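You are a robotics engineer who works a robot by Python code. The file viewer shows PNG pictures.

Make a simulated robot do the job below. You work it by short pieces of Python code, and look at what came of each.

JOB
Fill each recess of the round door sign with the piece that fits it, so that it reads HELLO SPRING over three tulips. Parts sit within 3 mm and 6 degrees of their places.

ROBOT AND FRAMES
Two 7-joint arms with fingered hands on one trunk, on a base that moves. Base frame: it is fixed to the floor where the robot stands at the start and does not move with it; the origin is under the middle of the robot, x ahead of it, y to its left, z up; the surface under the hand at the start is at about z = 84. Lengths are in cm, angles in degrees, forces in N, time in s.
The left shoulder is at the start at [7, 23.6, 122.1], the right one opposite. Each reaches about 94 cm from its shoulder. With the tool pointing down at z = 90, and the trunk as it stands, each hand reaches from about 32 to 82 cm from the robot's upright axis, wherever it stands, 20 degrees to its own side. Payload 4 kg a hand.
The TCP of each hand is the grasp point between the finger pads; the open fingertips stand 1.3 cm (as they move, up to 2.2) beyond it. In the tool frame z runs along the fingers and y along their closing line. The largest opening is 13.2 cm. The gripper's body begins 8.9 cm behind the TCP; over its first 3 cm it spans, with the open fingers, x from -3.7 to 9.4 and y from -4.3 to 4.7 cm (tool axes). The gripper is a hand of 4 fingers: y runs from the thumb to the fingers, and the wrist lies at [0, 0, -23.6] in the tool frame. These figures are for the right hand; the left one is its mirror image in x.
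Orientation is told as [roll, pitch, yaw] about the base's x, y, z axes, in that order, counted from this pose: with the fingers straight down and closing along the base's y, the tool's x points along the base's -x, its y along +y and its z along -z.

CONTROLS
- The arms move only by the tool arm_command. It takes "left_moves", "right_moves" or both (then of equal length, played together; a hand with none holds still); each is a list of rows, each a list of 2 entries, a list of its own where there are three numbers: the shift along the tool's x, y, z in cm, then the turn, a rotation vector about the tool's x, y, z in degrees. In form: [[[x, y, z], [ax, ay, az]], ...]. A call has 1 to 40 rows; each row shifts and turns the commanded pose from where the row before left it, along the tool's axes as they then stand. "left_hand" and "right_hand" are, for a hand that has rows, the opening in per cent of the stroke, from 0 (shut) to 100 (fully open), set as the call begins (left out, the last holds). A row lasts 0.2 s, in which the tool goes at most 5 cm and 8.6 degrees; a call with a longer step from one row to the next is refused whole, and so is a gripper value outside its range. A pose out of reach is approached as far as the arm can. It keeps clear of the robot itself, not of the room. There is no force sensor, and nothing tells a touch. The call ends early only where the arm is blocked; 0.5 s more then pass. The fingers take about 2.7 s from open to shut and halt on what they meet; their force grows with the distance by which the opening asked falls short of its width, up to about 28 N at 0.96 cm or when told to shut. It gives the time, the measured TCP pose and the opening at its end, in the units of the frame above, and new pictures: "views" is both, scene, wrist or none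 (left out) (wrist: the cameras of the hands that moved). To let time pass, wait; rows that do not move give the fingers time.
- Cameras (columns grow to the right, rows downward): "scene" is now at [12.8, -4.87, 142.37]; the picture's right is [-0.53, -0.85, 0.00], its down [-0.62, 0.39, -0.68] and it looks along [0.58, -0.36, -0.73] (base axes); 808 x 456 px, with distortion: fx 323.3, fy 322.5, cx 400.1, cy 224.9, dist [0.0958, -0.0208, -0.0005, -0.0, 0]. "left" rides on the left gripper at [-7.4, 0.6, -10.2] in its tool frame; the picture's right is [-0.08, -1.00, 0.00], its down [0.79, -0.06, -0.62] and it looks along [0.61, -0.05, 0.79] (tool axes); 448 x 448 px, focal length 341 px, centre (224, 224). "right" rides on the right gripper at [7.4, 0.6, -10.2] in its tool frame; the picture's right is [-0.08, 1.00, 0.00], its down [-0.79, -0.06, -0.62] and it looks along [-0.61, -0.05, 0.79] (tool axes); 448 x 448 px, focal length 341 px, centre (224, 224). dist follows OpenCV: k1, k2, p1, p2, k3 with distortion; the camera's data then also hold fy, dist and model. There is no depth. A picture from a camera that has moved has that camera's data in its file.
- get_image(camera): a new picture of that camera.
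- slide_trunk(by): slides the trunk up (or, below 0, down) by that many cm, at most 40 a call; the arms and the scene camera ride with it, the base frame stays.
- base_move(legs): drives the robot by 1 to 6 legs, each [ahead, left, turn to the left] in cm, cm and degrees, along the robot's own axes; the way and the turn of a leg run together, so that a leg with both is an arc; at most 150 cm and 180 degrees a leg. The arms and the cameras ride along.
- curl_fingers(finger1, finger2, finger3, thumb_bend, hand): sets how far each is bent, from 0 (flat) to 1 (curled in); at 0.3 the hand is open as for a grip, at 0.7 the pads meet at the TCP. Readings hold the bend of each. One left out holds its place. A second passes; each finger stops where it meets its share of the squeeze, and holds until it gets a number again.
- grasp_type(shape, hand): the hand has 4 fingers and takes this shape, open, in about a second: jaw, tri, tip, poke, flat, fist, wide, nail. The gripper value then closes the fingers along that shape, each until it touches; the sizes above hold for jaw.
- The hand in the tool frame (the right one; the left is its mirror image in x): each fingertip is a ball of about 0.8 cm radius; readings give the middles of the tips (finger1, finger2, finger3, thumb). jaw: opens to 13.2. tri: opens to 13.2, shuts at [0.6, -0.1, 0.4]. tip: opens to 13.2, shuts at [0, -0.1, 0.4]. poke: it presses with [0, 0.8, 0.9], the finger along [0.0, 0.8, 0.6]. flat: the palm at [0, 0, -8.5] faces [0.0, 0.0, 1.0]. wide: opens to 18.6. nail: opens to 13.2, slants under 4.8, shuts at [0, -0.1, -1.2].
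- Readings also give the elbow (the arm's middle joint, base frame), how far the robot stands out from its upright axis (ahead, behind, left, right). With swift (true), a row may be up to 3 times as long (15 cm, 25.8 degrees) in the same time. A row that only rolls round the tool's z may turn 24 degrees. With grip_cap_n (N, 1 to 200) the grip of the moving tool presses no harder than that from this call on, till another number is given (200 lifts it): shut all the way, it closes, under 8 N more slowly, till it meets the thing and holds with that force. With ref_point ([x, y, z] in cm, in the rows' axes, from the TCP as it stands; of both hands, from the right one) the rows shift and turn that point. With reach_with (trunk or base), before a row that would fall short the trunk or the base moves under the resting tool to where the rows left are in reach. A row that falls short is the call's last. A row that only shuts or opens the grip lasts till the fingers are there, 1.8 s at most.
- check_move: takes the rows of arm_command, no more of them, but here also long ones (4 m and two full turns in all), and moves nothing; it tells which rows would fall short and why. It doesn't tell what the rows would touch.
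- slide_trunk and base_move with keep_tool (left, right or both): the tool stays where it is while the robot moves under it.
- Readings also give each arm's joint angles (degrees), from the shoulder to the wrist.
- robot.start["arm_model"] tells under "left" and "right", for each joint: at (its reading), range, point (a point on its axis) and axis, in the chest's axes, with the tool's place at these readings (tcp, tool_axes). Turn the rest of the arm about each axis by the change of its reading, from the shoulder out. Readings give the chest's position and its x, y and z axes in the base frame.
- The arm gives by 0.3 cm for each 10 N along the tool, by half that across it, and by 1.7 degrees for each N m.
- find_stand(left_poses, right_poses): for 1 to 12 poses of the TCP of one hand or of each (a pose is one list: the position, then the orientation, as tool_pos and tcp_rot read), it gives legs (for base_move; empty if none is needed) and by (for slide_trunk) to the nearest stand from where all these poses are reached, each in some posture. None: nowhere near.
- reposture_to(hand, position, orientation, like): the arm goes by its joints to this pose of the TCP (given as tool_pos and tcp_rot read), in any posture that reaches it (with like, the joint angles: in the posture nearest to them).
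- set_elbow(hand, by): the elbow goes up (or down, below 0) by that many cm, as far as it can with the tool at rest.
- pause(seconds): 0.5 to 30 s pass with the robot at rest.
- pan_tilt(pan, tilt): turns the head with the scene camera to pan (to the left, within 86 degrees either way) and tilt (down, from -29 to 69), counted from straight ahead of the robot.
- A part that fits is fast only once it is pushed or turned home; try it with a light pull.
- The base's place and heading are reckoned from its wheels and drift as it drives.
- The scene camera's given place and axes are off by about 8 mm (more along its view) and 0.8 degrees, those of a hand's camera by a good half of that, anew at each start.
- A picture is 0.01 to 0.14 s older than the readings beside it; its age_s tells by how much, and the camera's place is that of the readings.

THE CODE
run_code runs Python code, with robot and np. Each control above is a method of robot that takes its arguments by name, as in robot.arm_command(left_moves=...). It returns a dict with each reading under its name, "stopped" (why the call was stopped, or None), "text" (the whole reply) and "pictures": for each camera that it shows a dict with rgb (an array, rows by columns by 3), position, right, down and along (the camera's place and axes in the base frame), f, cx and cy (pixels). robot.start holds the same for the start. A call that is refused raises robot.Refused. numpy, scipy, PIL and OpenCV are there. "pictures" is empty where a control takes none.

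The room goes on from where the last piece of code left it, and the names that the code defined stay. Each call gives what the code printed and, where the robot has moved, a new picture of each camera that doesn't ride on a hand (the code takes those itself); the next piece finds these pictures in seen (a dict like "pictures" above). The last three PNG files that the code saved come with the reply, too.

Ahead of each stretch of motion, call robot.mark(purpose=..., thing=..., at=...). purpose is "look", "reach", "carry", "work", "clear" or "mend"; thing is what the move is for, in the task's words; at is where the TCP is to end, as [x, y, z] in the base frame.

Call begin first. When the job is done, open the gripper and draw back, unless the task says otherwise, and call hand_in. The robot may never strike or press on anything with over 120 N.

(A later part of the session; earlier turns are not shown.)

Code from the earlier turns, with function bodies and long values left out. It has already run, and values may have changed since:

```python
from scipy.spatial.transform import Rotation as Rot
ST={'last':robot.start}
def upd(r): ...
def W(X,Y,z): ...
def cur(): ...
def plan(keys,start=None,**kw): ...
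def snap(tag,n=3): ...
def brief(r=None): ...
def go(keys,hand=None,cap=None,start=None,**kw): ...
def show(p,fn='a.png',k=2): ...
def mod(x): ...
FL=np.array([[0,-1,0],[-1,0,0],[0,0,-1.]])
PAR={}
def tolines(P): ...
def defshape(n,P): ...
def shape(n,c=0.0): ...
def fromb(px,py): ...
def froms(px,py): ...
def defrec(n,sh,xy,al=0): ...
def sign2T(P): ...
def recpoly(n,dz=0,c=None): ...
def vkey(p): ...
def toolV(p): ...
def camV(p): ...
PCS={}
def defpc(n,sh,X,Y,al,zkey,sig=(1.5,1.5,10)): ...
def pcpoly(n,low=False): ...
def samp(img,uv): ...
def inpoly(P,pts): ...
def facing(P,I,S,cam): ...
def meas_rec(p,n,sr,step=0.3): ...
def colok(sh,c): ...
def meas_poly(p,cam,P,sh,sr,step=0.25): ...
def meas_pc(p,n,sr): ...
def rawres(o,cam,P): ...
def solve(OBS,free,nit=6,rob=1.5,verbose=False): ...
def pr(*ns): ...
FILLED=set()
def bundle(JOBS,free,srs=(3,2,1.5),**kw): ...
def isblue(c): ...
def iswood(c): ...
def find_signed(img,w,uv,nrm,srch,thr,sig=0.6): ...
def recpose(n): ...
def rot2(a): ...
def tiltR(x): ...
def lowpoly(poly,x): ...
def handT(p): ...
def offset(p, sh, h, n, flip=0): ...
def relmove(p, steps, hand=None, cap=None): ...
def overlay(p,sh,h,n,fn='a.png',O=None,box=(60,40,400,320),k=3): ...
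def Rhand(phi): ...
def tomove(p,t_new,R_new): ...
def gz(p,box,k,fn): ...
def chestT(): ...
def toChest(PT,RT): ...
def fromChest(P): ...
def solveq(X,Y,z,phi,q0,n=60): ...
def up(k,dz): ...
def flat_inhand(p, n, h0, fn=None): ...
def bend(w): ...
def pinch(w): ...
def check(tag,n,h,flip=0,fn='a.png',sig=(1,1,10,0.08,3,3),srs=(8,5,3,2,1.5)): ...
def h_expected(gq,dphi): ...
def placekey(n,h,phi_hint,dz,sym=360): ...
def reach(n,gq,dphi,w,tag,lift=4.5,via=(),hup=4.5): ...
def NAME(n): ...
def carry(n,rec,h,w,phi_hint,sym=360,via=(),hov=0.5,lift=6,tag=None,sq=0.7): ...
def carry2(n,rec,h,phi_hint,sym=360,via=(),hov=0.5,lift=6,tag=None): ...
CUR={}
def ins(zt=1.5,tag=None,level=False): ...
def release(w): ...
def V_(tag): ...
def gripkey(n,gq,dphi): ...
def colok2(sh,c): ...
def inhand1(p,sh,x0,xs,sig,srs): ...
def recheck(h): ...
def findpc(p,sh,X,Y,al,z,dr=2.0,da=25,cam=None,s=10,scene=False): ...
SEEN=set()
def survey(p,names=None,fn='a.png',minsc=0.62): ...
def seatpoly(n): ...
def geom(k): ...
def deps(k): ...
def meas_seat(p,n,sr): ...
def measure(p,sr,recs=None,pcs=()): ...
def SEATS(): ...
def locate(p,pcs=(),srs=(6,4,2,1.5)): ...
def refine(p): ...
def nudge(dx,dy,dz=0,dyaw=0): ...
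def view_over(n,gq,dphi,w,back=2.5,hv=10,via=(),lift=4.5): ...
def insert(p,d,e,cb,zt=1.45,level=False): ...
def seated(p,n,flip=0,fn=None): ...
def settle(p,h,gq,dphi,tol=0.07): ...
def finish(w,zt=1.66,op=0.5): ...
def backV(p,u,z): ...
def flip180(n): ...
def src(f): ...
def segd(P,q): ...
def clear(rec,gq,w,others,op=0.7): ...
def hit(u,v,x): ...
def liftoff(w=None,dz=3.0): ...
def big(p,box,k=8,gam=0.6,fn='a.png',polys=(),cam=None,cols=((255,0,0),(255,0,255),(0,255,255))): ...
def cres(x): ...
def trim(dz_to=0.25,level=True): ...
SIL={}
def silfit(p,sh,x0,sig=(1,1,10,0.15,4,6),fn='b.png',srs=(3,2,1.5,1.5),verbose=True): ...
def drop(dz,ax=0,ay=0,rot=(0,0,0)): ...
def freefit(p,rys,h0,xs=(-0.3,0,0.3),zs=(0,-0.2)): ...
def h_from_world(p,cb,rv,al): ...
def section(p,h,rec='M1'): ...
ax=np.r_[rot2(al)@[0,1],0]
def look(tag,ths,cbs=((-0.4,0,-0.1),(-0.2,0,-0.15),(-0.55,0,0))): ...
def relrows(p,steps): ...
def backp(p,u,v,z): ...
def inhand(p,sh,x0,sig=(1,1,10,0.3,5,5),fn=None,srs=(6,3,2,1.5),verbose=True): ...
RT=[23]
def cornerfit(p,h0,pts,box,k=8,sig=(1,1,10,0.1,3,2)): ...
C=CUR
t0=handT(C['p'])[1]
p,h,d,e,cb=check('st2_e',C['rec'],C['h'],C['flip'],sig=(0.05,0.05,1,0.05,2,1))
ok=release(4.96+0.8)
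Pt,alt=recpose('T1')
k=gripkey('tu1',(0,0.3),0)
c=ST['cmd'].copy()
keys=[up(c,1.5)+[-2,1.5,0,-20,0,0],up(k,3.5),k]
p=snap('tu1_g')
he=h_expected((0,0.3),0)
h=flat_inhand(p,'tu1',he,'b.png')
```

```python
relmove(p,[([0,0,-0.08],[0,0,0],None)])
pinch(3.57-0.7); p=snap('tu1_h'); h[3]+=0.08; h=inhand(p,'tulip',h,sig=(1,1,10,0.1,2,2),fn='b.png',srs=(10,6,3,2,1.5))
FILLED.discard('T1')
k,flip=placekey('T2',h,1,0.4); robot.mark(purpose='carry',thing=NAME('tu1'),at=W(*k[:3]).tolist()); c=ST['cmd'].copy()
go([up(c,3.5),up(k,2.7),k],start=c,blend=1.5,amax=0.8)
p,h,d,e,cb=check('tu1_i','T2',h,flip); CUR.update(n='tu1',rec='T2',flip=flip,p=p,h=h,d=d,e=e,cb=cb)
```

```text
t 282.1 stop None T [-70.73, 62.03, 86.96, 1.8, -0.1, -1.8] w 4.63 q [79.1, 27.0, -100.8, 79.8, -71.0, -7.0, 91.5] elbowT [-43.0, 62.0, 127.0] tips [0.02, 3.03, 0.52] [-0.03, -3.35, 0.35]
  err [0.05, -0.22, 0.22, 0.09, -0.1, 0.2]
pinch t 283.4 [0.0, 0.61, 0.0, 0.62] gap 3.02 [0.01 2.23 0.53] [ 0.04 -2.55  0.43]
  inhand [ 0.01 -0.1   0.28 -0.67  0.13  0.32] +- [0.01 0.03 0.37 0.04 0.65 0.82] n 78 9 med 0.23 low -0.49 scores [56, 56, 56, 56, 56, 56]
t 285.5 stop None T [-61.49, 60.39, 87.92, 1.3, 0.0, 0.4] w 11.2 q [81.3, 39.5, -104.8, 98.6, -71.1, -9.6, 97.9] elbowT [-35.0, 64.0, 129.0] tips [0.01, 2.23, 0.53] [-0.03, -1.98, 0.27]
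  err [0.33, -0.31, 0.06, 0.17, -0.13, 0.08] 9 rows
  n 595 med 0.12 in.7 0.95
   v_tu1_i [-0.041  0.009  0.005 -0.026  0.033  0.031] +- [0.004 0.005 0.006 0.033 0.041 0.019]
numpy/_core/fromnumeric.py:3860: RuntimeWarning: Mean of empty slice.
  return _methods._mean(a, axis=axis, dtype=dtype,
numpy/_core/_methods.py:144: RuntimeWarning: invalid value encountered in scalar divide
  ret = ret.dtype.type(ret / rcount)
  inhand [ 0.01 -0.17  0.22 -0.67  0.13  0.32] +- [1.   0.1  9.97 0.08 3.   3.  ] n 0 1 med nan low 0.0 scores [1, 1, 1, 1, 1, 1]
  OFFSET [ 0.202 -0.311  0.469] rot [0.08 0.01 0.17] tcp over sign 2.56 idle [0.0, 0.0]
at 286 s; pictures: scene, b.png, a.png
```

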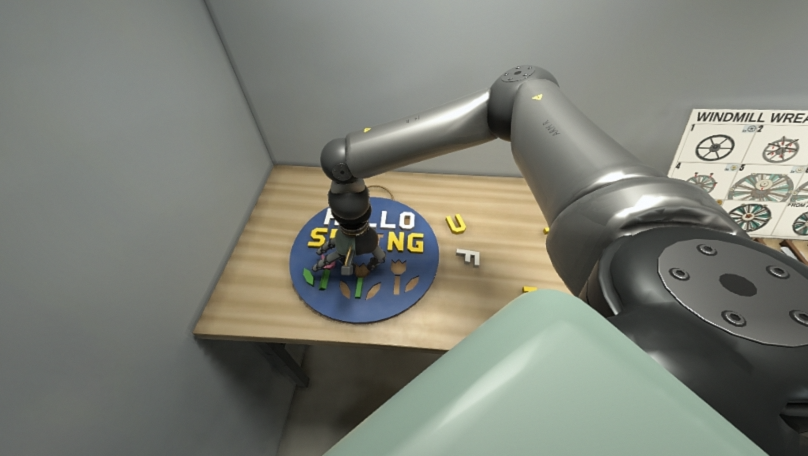

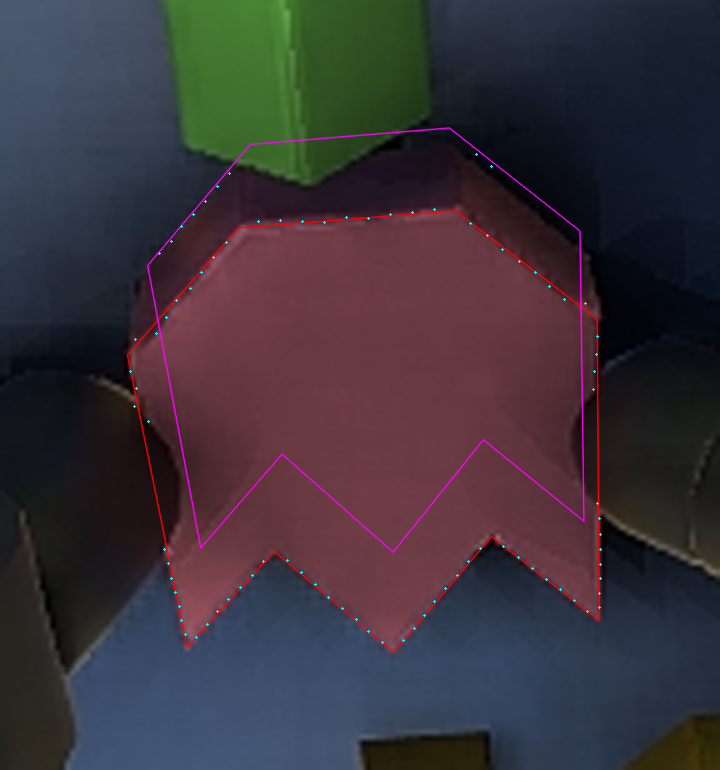

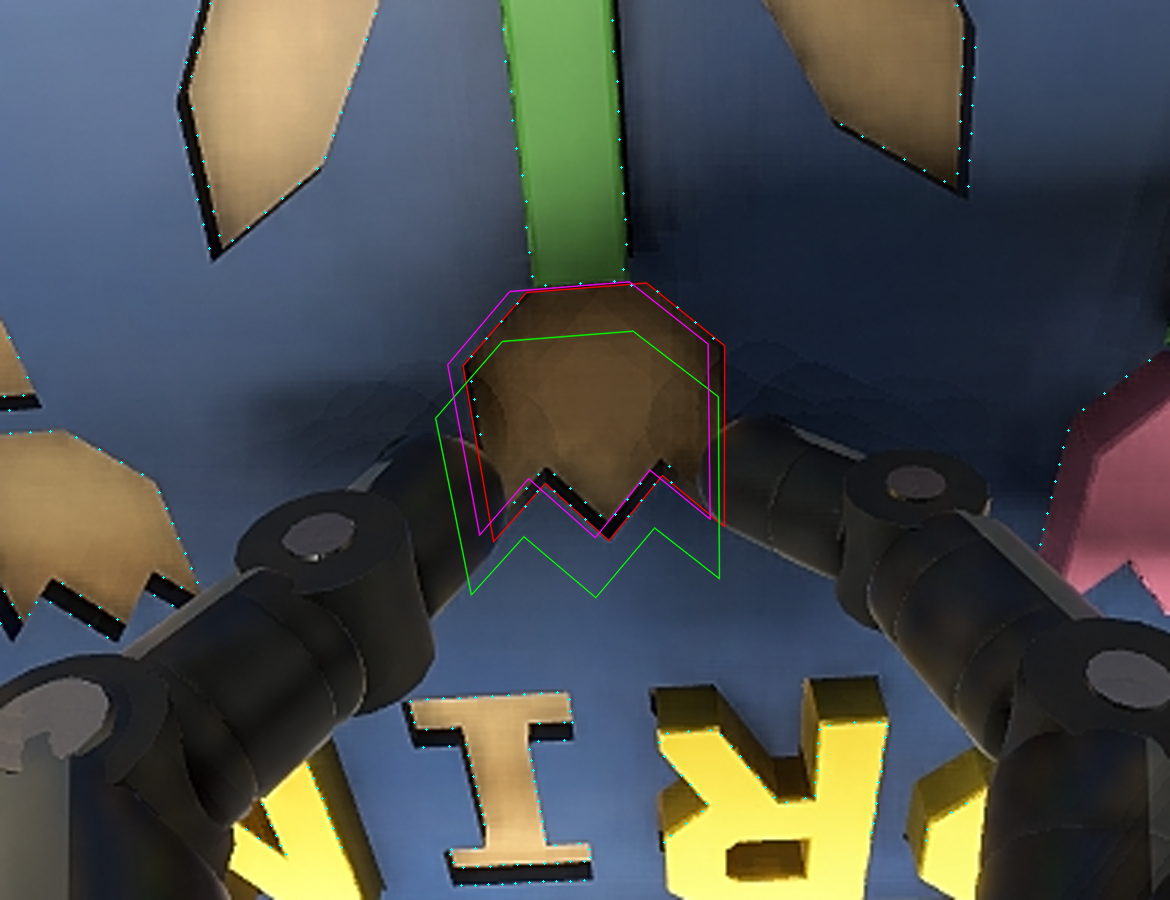

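```python
pr('prot','thick','sign','zA'); print({k:np.round(v,3) for k,v in PAR.items() if not k.startswith(('v_','p_','s_','r_')) and np.size(v)<8})
FILLED.add('T1'); p=CUR['p']
for n in ('T1','M2','R','N','P'):
    try: seated(p,n)
    except Exception as ex: print(n,ex)
show(p); 
for tg in ('tu1_f84','tu1_g','tu1_h'):
    q=V_(tg); locate(q); seated(q,'T1'); print(tg,handT(q)[1]-recpose('T1')[0])
```

```text
prot [0.987] +- [0.004]
   thick [1.42] +- [0.]
   sign [-61.927  66.146   1.409  85.37 ] +- [0.021 0.02  0.038 0.02 ]
   zA [85.319] +- [0.028]
{'d_L': array([ 0.005,  0.001, -0.006, -0.005, -0.011,  0.   ]), 'a_L': array([ -90.,   -0.,   90.,   -0.,   90., -180.]), 'd_stem': array([ 0.044, -0.008,  0.062,  0.007]), 'a_stem': array([ -90.,   -0.,   90., -180.]), 'd_leaf': array([-0.038, -0.093,  0.072,  0.088, -0.079, -0.03 ]), 'a_leaf': array([ -26.319,    0.046,   26.585,  153.303, -179.584, -153.939]), 'sign': array([-61.927,  66.146,   1.409,  85.37 ]), 'clr': array([0.075]), 'dep': array([0.476]), 'stilt': array([-0.009,  0.027]), 'mx': array([ 0.361,  0.023, -0.318,  0.392,  0.253, -0.327]), 'thick': array([1.42]), 'zL': array([85.342]), 'zT': array([85.347]), 'zA': array([85.319]), 'prot': array([0.987]), 'q_G': array([ 0.058, -0.018,  0.326]), 'q_F1': array([ 0.028, -0.068,  0.455]), 'q_L2': array([ 0.047, -0.039,  0.21 ]), 'q_R': array([-0.052,  0.035,  0.086]), 'q_N': array([0.052, 0.023, 0.367]), 'q_L1': array([-0.019, -0.029,  0.145]), 'q_H': array([ 0.058, -0.001,  0.123]), 'q_E': array([ 0.01 , -0.053,  0.242]), 'q_P': array([-0.002, -0.01 ,  0.445]), 'q_S': array([-0.003, -0.025,  0.052]), 'q_O': array([0.07 , 0.028, 0.126]), 'q_T1': array([-0.055, -0.032,  0.44 ]), 'q_M2': array([ 0.033, -0.011, -0.146]), 'zS': array([86.361])}
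  seated T1 dX,dY,dal,dz,rx,ry [ 0.03  0.02  0.29 -0.05 -0.43  0.33] +- [0.04 0.05 0.79 0.06 0.75 0.84] n 48 of 91 med 0.19
  seated M2 dX,dY,dal,dz,rx,ry [ 0.02 -0.01  0.06  0.   -0.32  0.57] +- [0.01 0.05 0.26 0.09 2.41 3.35] n 61 of 76 med 0.24
  seated R dX,dY,dal,dz,rx,ry [-0.05  0.02  0.05 -0.02 -0.76  0.4 ] +- [0.02 0.05 0.45 0.05 1.01 0.82] n 86 of 133 med 0.2
  seated N dX,dY,dal,dz,rx,ry [ 0.01 -0.    0.5   0.04 -0.02  0.94] +- [0.05 0.06 1.44 0.06 2.45 1.94] n 36 of 182 med 0.09
  seated P dX,dY,dal,dz,rx,ry [ 0.01  0.    0.05 -0.01  0.01 -0.02] +- [0.05 0.06 1.97 0.12 3.69 3.68] n 7 of 109 med 0.21
  n 523 med 0.18 in.7 0.89
   v_tu1_f84 [-0.031  0.023  0.015  0.016 -0.134  0.006] +- [0.005 0.006 0.008 0.039 0.059 0.024]
  seated T1 dX,dY,dal,dz,rx,ry [-0.06 -0.03  0.56 -0.02  0.33  0.71] +- [0.01 0.03 0.34 0.05 0.72 0.9 ] n 86 of 91 med 0.25
tu1_f84 [0.21136397 0.09851061 1.69923993]
  n 468 med 0.21 in.7 0.86
   v_tu1_g [ 0.025 -0.032 -0.041  0.099 -0.163 -0.017] +- [0.005 0.007 0.009 0.04  0.061 0.027]
  seated T1 dX,dY,dal,dz,rx,ry [-0.04 -0.04  0.46  0.   -0.66  0.95] +- [0.01 0.02 0.31 0.04 0.62 0.82] n 91 of 91 med 0.19
tu1_g [-0.03898616  0.08060156  1.56782003]
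  n 453 med 0.21 in.7 0.87
   v_tu1_h [-0.052 -0.008 -0.076  0.077 -0.189  0.057] +- [0.005 0.007 0.009 0.041 0.061 0.027]
  seated T1 dX,dY,dal,dz,rx,ry [-0.01 -0.02  0.77 -0.04  0.28  1.8 ] +- [0.01 0.03 0.35 0.05 0.69 0.86] n 78 of 91 med 0.22
tu1_h [-0.01474056  0.07510588  1.6458055 ]
at 286 s; pictures: a.png
```

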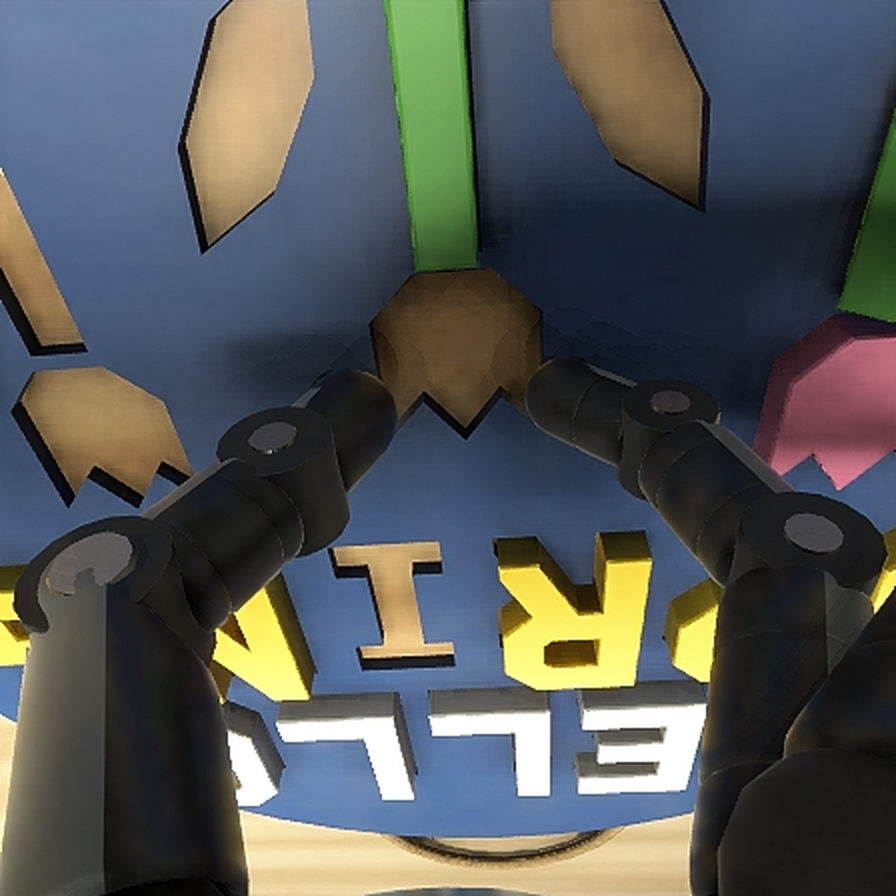

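```python
Pt,alt=recpose('T1'); c=ST['cmd'].copy(); g=Pt[:2]+rot2(alt)@[-0.13,0.4]
k=np.array([g[0],g[1],Pt[2]+1.27,alt+0.2,0,0]); robot.mark(purpose='mend',thing=NAME('tu1'),at=W(*k[:3]).tolist())
go([up(c,2.0),up(k,3.2),k],hand=(3.57+1.1)/13.2*100,start=c,blend=1.5,amax=0.9)
p=snap('tu1_j'); locate(p); print(handT(p)[1]-Pt); h=flat_inhand(p,'tu1',[0,-0.15,0,-0.4,0,0],'b.png'); show(p)
```

```text
t 287.5 stop None T [-70.77, 62.23, 86.98, 1.7, -0.3, -0.1] w 4.65 q [81.0, 24.8, -104.9, 77.8, -70.0, -4.5, 92.5] elbowT [-44.0, 62.0, 128.0] tips [0.0, 3.12, 0.62] [0.03, -3.29, 0.34]
  err [0.01, -0.14, 0.34, 0.09, -0.3, -0.1] 8 rows
  n 419 med 0.22 in.7 0.85
   v_tu1_j [ 0.035 -0.041 -0.057  0.119 -0.176  0.075] +- [0.005 0.007 0.009 0.04  0.062 0.029]
[-0.141223    0.21536715  1.46655445]
  inhand [ 0.23 -0.19  0.11 -0.59 -0.07 -0.06] +- [0.01 0.02 0.3  0.03 0.4  0.43] n 91 10 med 0.18 low -0.31 scores [73, 33, 73, 29, 29, 73]
at 288 s; pictures: scene, b.png, a.png
```

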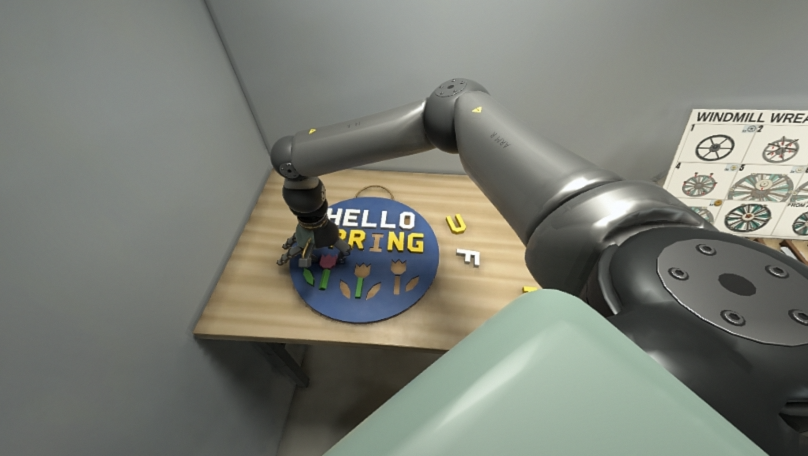

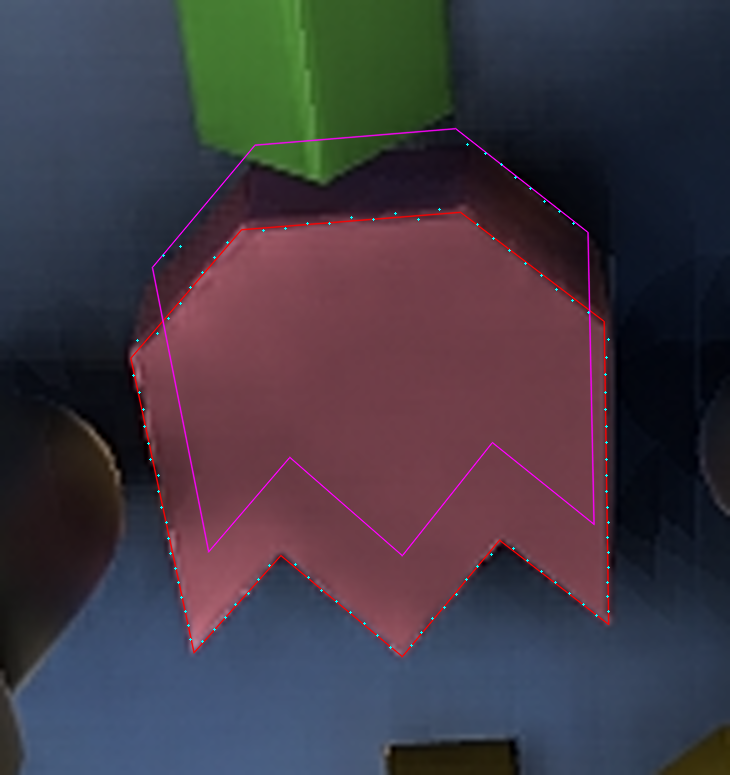

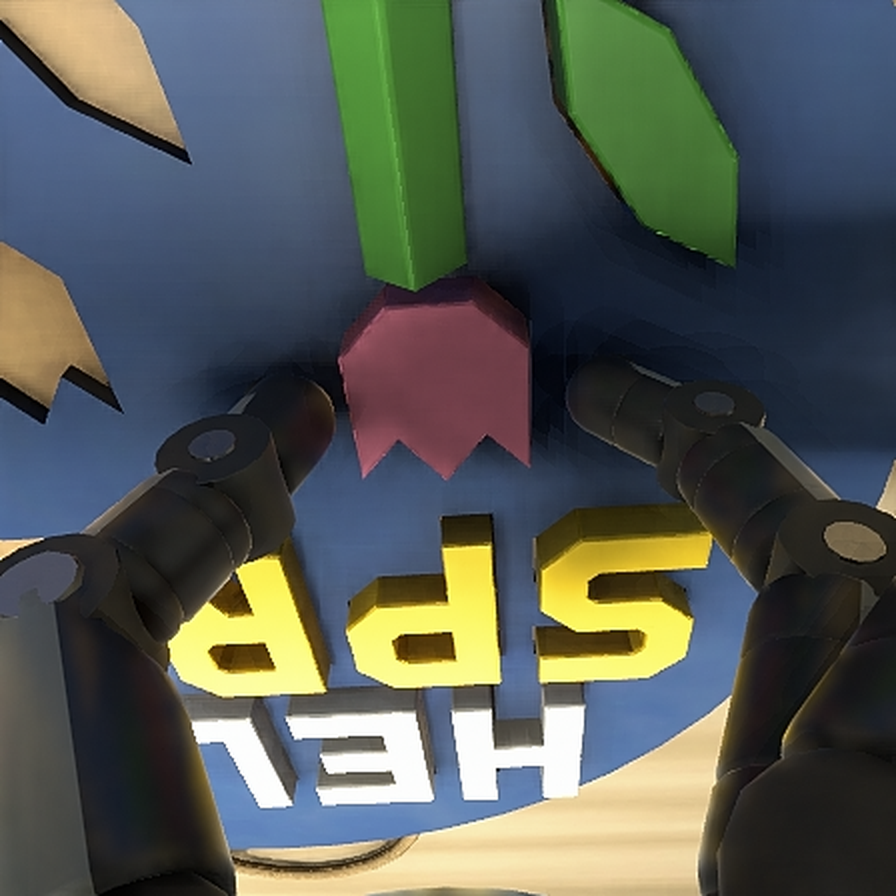

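```python
relmove(p,[([0.05,0,0.3],[0,0,0],None),([0.15,0,0.3],[0,0,0],None),([0.15,0,0.17],[0,0,0],None)])
pinch(3.57-1.1); p=snap('tu1_k'); locate(p); print(handT(p)[1]-Pt, np.round(cur()-ST['cmd'],2)); h=inhand(p,'tulip',[0,-0.19,0,-0.59,0,0],sig=(1,1,10,0.1,2,2),srs=(10,6,3,2,1.5)); seated(p,'T1')
robot.mark(purpose='mend',thing=NAME('tu1'),at=W(*(ST['cmd'][:3]+[0,0,0.9])).tolist())
relmove(p,[([0,0,0.2],[0,0,0],None),([0,0,0.45],[0,0,0],None),([0,0,0.7],[0,0,0],None),([0,0,0.9],[0,0,0],None)])
p=snap('tu1_l'); FILLED.discard('T1'); locate(p); print(handT(p)[1]-Pt); show(p)
```

```text
t 288.6 stop None T [-70.59, 62.12, 87.03, 1.7, -0.2, -0.0] w 4.68 q [81.0, 25.2, -104.8, 78.4, -70.1, -4.6, 92.7] elbowT [-44.0, 62.0, 128.0] tips [0.0, 3.12, 0.62] [0.03, -3.29, 0.34]
  err [0.04, -0.25, 0.22, 0.09, -0.2, -0.0]
pinch t 289.7 [0.0, 0.6, 0.0, 0.62] gap 2.99 [-0.04  2.36  0.74] [ 0.04 -2.39  0.42]
  n 421 med 0.22 in.7 0.83
   v_tu1_k [ 0.092 -0.005 -0.064  0.146 -0.156  0.117] +- [0.005 0.007 0.009 0.041 0.061 0.028]
[0.07185477 0.17953975 1.64055983] [-0.04 -0.28  0.34  0.09 -0.2  -0.1 ]
  inhand [-0.04 -0.15  0.35 -0.77 -0.16  0.39] +- [0.01 0.03 0.39 0.05 0.7  0.86] n 76 15 med 0.22 low -1.22 scores [47, 47, 47, 47, 47, 47]
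  seated T1 dX,dY,dal,dz,rx,ry [ 0.04  0.01  0.74 -0.09 -0.27  0.43] +- [0.01 0.03 0.36 0.05 0.71 0.85] n 76 of 91 med 0.2
t 291.0 stop None T [-70.51, 62.18, 87.83, 1.7, -0.2, -0.0] w 12.11 q [81.8, 25.6, -104.3, 79.3, -71.1, -4.4, 93.1] elbowT [-44.0, 62.0, 129.0] tips [-0.1, 2.22, 0.46] [0.02, -2.97, 0.51]
  err [0.12, -0.19, 0.12, 0.09, -0.2, -0.0]
  n 435 med 0.17 in.7 0.89
   v_tu1_l [ 0.046 -0.029 -0.029  0.14  -0.173  0.091] +- [0.006 0.008 0.009 0.043 0.059 0.029]
[0.10445857 0.21969221 2.42076553]
at 291 s; pictures: scene, a.png
```

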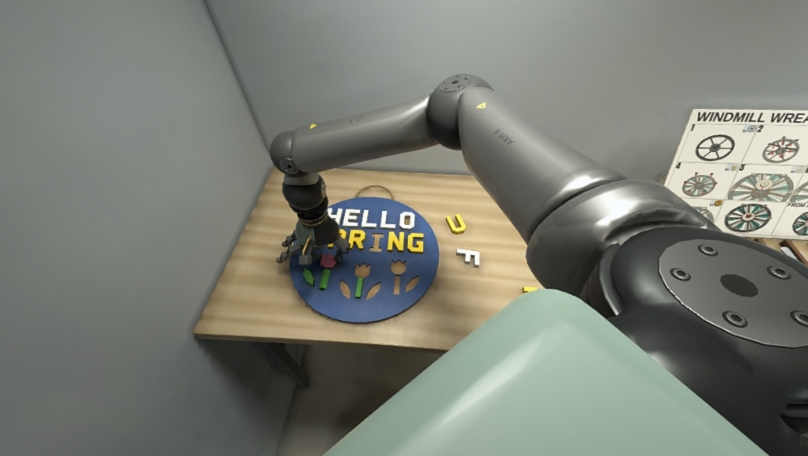

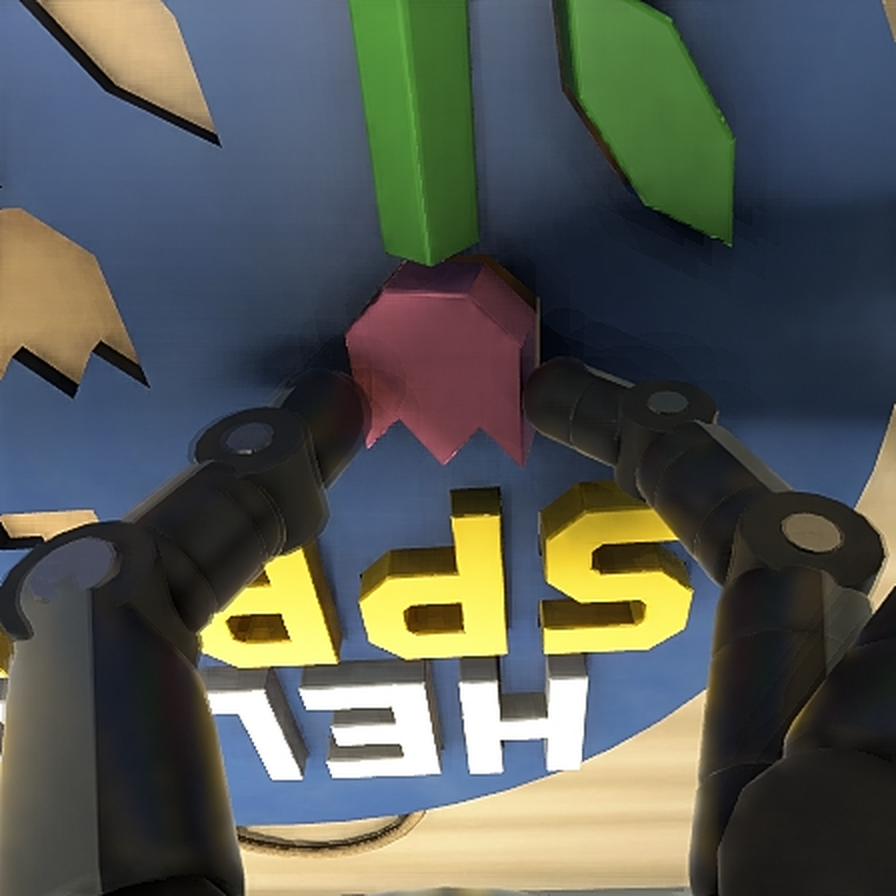

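```python
r=upd(robot.pause(seconds=0.5)); brief(r)
p=snap('tu1_m'); locate(p); print(handT(p)[1]-Pt); show(p)
best=None
for ry in (0,6,12,18):
    for z in (-0.9,-1.2,-1.45):
        for x in (0,0.3):
            o=inhand1(p,'tulip',np.array([x,-0.2,0,z,0,ry]),np.array([x,-0.2,0,z,0,ry]),(1,1,10,0.3,5,8),(8,5,3,2,1.5))
            if best is None or o[0]>best[0]: best=o
h=inhand(p,'tulip',best[1],sig=(1,1,10,0.3,5,8),fn='b.png',srs=(3,2,1.5)); print(offset(p,'tulip',h,'T1',0)[:2])
```

```text
t 291.7 stop None T [-70.56, 62.17, 87.86, 1.7, -0.2, -0.0] w 11.53 q [81.8, 25.6, -104.2, 79.3, -71.1, -4.3, 93.1] elbowT [-44.0, 62.0, 129.0] tips [0.0, 2.14, 0.66] [-0.04, -2.21, 0.37]
  n 433 med 0.19 in.7 0.88
   v_tu1_m [ 0.055 -0.02  -0.037  0.15  -0.161  0.099] +- [0.006 0.007 0.01  0.044 0.058 0.028]
[0.0731068  0.21874112 2.43778043]
  inhand [ 0.34 -0.22  0.27 -1.12  0.36 16.92] +- [0.01 0.03 0.4  0.05 0.72 0.74] n 68 14 med 0.25 low 0.2 scores [56, 56, 56, 56, 56, 56]
(array([ 0.00921789,  0.02400173, -0.04652839]), array([ 0.23422435, 16.8285124 ,  0.79214417]))
at 292 s; pictures: scene, a.png, b.png
```

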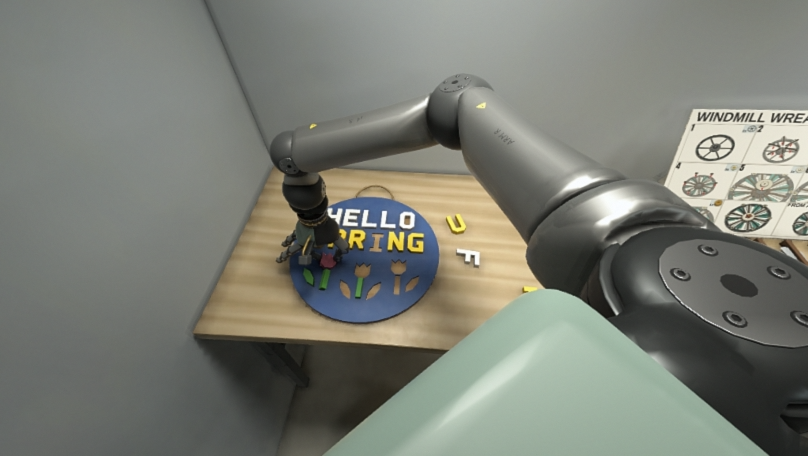

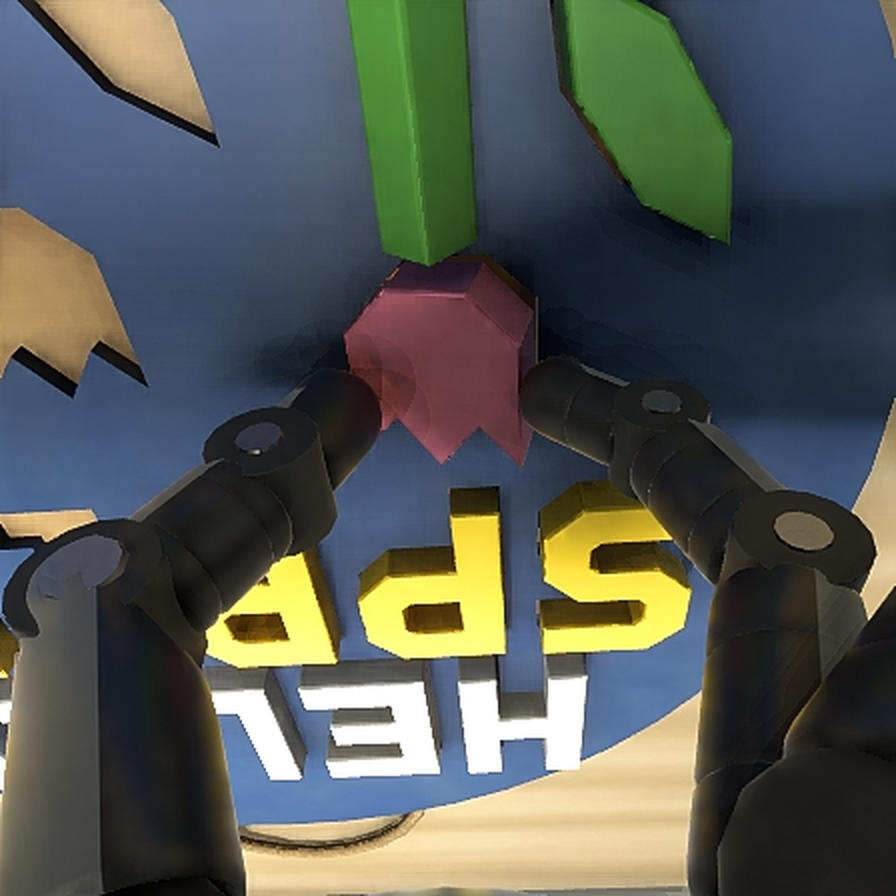

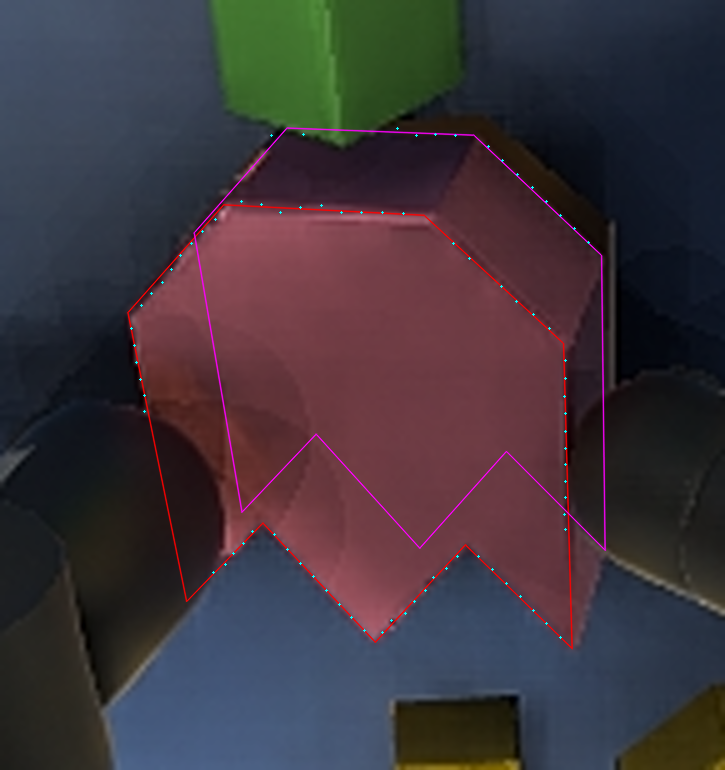

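```python
robot.mark(purpose='mend',thing=NAME('tu1'),at=W(*(ST['cmd'][:3]+[0,0,-0.75])).tolist())
r=upd(robot.curl_fingers(hand='right',thumb_bend=0.55)); print(r['right_bend'],r['right_fingertips'])
relmove(p,[([-0.05,0,-0.25],[0,0,0],None),([-0.1,0,-0.5],[0,0,0],None),([-0.15,0,-0.7],[0,0,0],None)])
r=upd(robot.curl_fingers(hand='right',finger2=0.55)); print(r['right_bend'],r['right_fingertips'])
p=snap('tu1_n'); locate(p); x=seated(p,'T1',fn='b.png'); show(p)
```

```text
[0.0, 0.6, 0.0, 0.56] [[2.29, 10.34, -1.32], [-0.03, 2.27, 0.7], [-2.3, 10.36, -1.26], [0.03, -3.41, 0.35]]
t 294.1 stop None T [-70.82, 62.2, 87.24, 1.7, -0.2, -0.0] w 12.58 q [81.1, 25.0, -104.4, 78.2, -70.5, -4.5, 92.7] elbowT [-44.0, 62.0, 128.0] tips [0.02, 2.14, 0.75] [0.03, -3.41, 0.35]
  err [-0.04, -0.17, 0.23, 0.09, -0.2, -0.0]
[0.0, 0.55, 0.0, 0.56] [[2.29, 10.34, -1.32], [-0.03, 3.23, 0.57], [-2.3, 10.36, -1.26], [0.03, -3.41, 0.35]]
  n 427 med 0.2 in.7 0.87
   v_tu1_n [-0.001  0.039 -0.105  0.091 -0.14   0.117] +- [0.005 0.007 0.009 0.041 0.06  0.028]
  seated T1 dX,dY,dal,dz,rx,ry [ 0.06 -0.    0.66 -0.04 -0.63  0.26] +- [0.01 0.02 0.33 0.04 0.63 0.84] n 91 of 91 med 0.17
at 295 s; pictures: scene, b.png, a.png
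```

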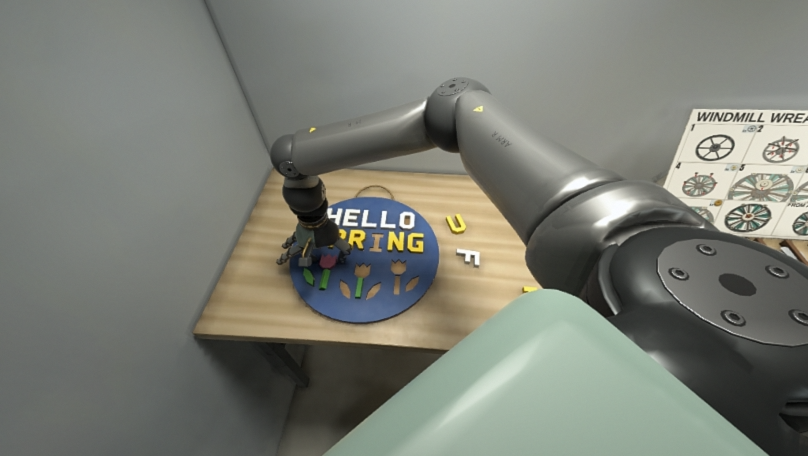

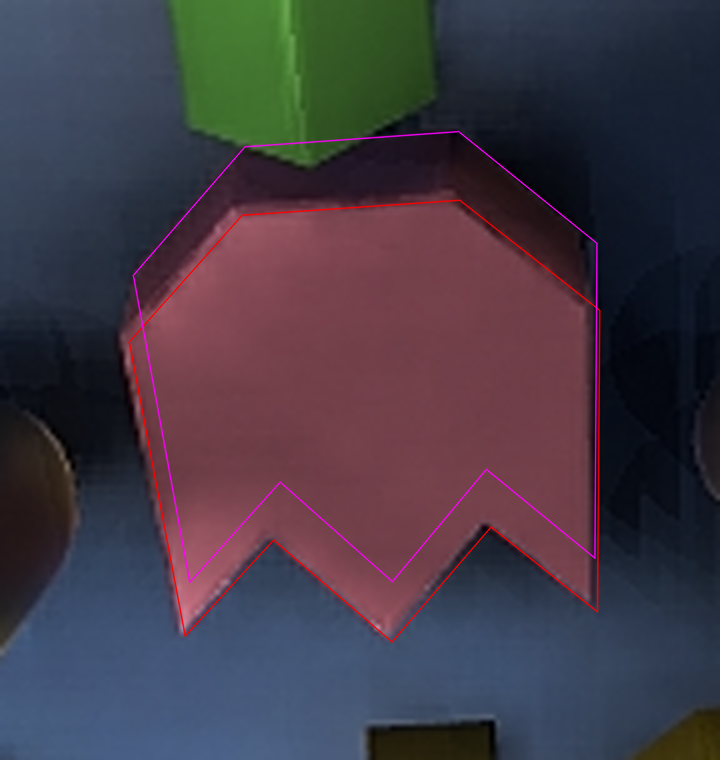

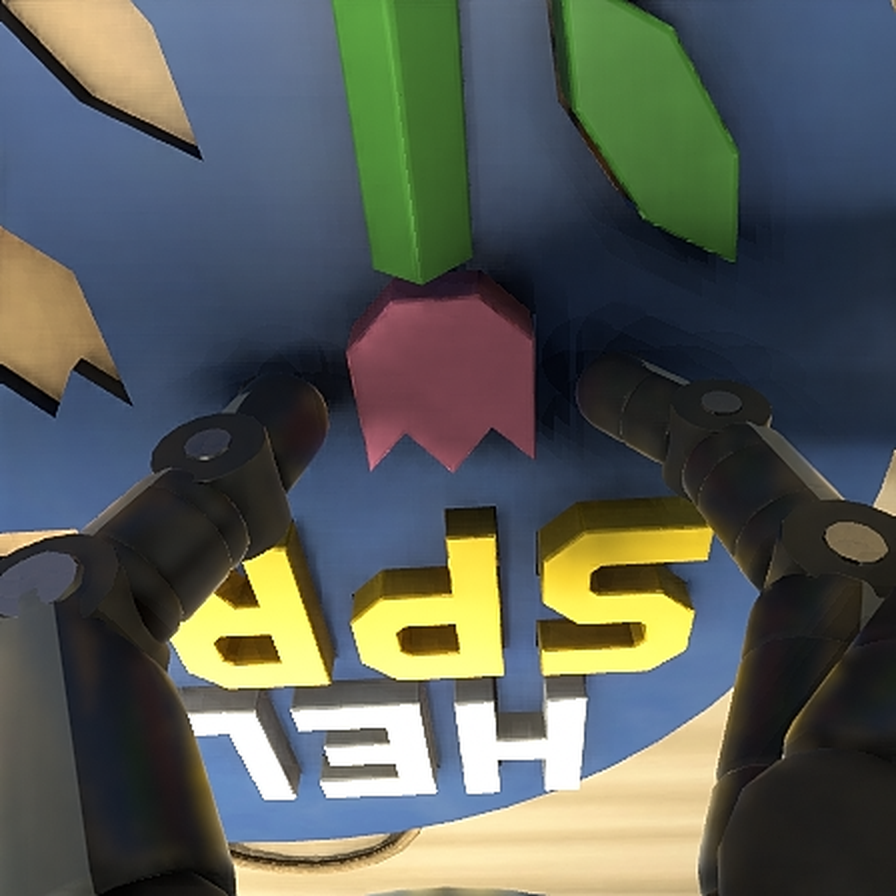

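```python
FILLED.add('T1'); P0,al=recpose('M1'); Rz=Rot.from_euler('z',al,degrees=True).as_matrix()
TIPN=np.array([0,3.24,0.56])
def ball(p):
    R,t=handT(p); return (TIPN@FL@R.T+t-P0)@Rz-[0,0,0.13]
def look(tag,ths,cbs,flip=0,zs=0.1):
    p=snap(tag); O=locate(p); R,t=handT(p); print('ball',ball(p).round(2),'tips',p['tips'][1],'err',np.round(cur()-ST['cmd'],2)); outs=[]
    for th in ths:
        for cb in cbs:
            try: h=silfit(p,'stem',h_from_world(p,P0+cb,ax*th,al+flip),sig=(1,0.1,10,zs,1.5,10),fn=None,srs=(5,3,2,1.5),verbose=False); outs.append((SIL['sc'],h))
            except Exception as ex: pass
    h=silfit(p,'stem',max(outs,key=lambda t:t[0])[1],sig=(1,0.1,10,zs,1.5,10)); CUR.update(n='st1',rec='M1',p=p,flip=flip); recheck(h); section(p,h); show(p); return p,h
RT[0]=27
c=ST['cmd'].copy(); side=1.0
off=Rz@(Rot.from_euler('y',-side,degrees=True).as_matrix()@np.array([-3.24,0,-0.56-0.13]))
k=np.r_[P0+Rz@np.array([-1.33,0.9,1.45])-off+[-0.12,0.15,-0.05],al,0,side]; print(k)
robot.mark(purpose='mend',thing=NAME('st1'),at=W(*k[:3]).tolist())
go([up(c,2.6),up(k,2.2),k],start=c,blend=1.2,amax=0.9)
p,h=look('st1_z1',(34,41,48),((-0.25,0,-0.1),(-0.4,0,-0.1)))
```

```text
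[-68.75323348  58.02706038  87.52147121   1.40853779   0.           1.        ]
t 297.0 stop None T [-68.67, 57.89, 87.64, 1.5, -0.3, 0.9] w 12.58 q [82.7, 26.5, -107.4, 89.3, -70.2, -6.5, 102.2] elbowT [-43.0, 62.0, 129.0] tips [0.02, 3.14, 0.5] [0.03, -3.41, 0.35]
  err [0.08, -0.14, 0.12, 0.09, -0.3, -0.1] 7 rows
  n 462 med 0.2 in.7 0.8
   v_st1_z1 [-0.017 -0.053  0.014 -0.027 -0.017  0.005] +- [0.008 0.009 0.015 0.045 0.062 0.029]
ball [-1.35  0.88  1.46] tips [0.02 3.14 0.5 ] err [ 0.08 -0.14  0.12  0.09 -0.3  -0.1 ]
  silfit [-1.22 -0.85  0.38 -1.21  0.66 42.83] +- [0.01 0.02 0.25 0.04 0.39 1.12] n 134 of 150 med 0.17 inner 0.18
  OFFSET [-0.264  0.044 -0.087] rot [-0.05 41.88  0.53]
[[ 0.25 -2.44  1.32]
 [ 1.12 -2.43  0.54]
 [ 1.11  2.53  0.63]
 [ 0.24  2.51  1.41]
 [-0.7  -2.43  0.26]
 [ 0.17 -2.41 -0.52]
 [ 0.16  2.55 -0.42]
 [-0.71  2.53  0.35]]
at 297 s; pictures: scene, b.png, a.png
```

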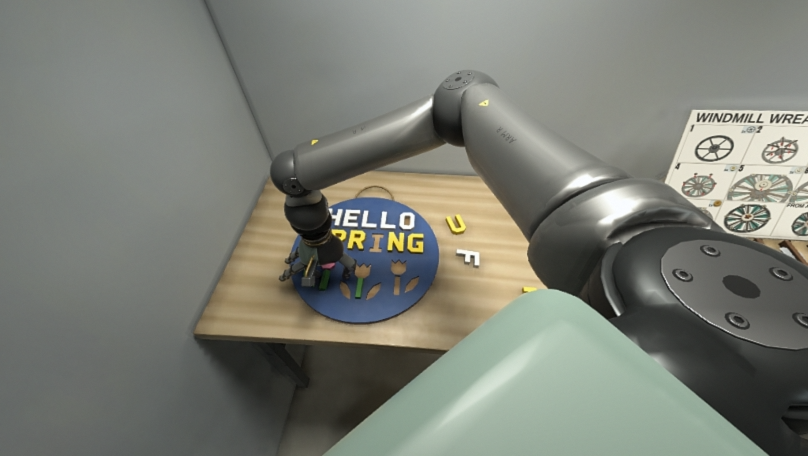

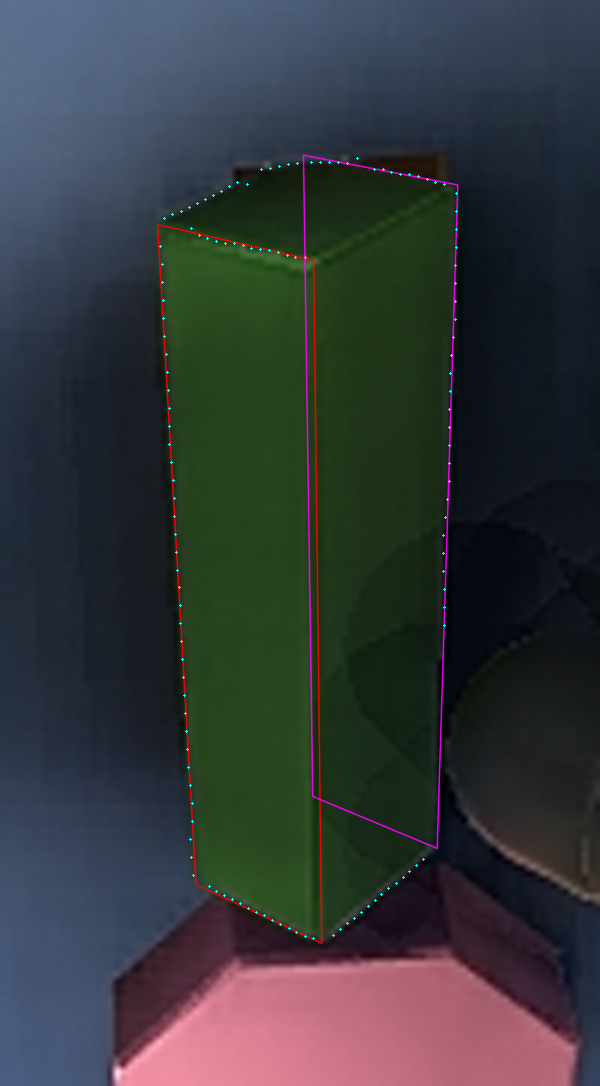

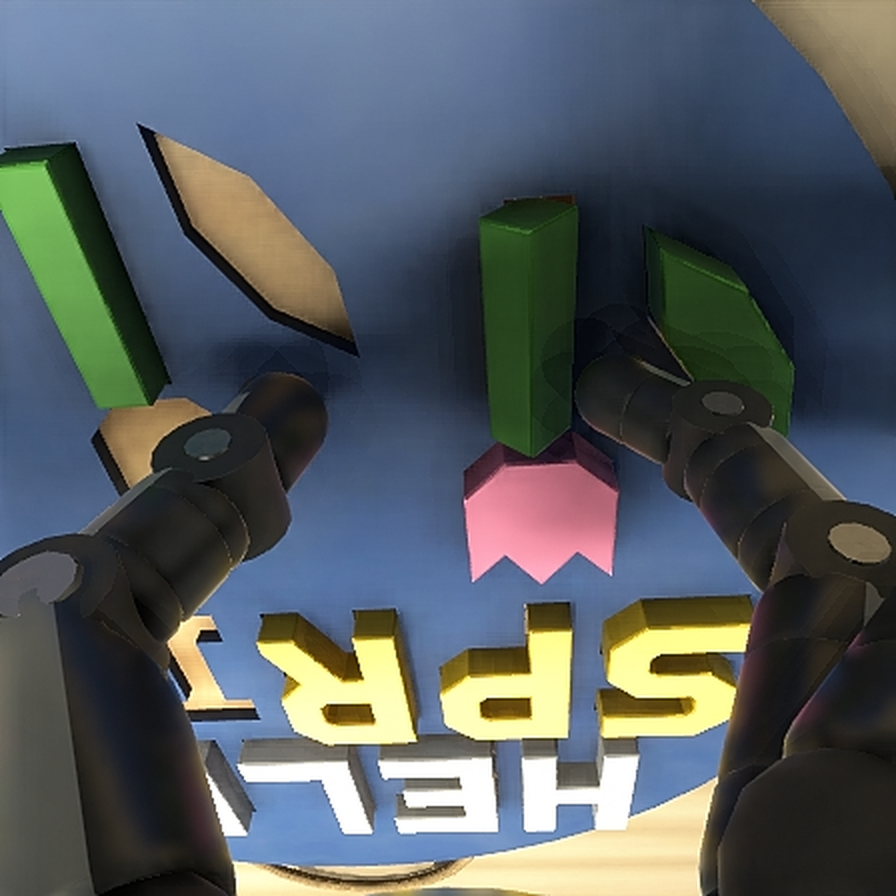

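```python
def ballpath(p,pts,ds=0.2):
    b=ball(p); P=np.array([[b[0],b[2]]]+list(pts),float); L=np.r_[0,np.cumsum(np.linalg.norm(np.diff(P,axis=0),axis=1))]
    s=np.linspace(0,L[-1],max(1,int(np.ceil(L[-1]/ds)))+1)[1:]
    return [(Rz@np.array([np.interp(x,L,P[:,0])-b[0],0,np.interp(x,L,P[:,1])-b[2]]),[0,0,0],None) for x in s]
def toward(c,d): c=np.array(c,float); v=np.array([0.66,0])-c; return c+d*v/np.linalg.norm(v)
pts=[(-1.15,1.25),toward((-0.97,1.146),0.03),toward((-0.797,1.416),0.1),toward((-0.58,1.68),0.13),toward((-0.425,1.82),0.15),toward((-0.25,1.94),0.15),(0.2,1.81)]
st=ballpath(p,pts); robot.mark(purpose='mend',thing=NAME('st1'),at=W(*(ST['cmd'][:3]+st[-1][0])).tolist())
relmove(p,st); p,h=look('st1_z2',(70,80,88),((0.0,0,0.55),(0.3,0,0.58),(-0.15,0,0.4)))
```

```text
t 299.2 stop None T [-67.17, 57.91, 88.06, 1.5, -0.3, 0.9] w 12.58 q [83.0, 29.1, -107.1, 92.7, -70.6, -7.3, 102.8] elbowT [-41.0, 63.0, 130.0] tips [0.06, 3.3, 0.49] [0.03, -3.41, 0.35]
  err [0.04, -0.15, 0.19, 0.09, -0.3, -0.1]
  n 531 med 0.18 in.7 0.83
   v_st1_z2 [ 0.    -0.085 -0.007  0.043 -0.02  -0.025] +- [0.007 0.006 0.012 0.04  0.052 0.024]
ball [0.12 0.88 1.9 ] tips [0.06 3.3  0.49] err [ 0.04 -0.15  0.19  0.09 -0.3  -0.1 ]
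  silfit [-2.45 -0.89 -0.27 -1.7   0.35 61.79] +- [0.01 0.02 0.36 0.04 0.39 1.62] n 121 of 149 med 0.16 inner -0.16
  OFFSET [-0.314  0.     0.21 ] rot [-1.05 60.89  0.03]
[[ 0.63 -2.47  1.4 ]
 [ 1.2  -2.47  0.38]
 [ 1.22  2.49  0.41]
 [ 0.65  2.48  1.43]
 [-0.61 -2.46  0.71]
 [-0.04 -2.46 -0.31]
 [-0.03  2.5  -0.28]
 [-0.59  2.49  0.74]]
at 299 s; pictures: scene, b.png, a.png
```

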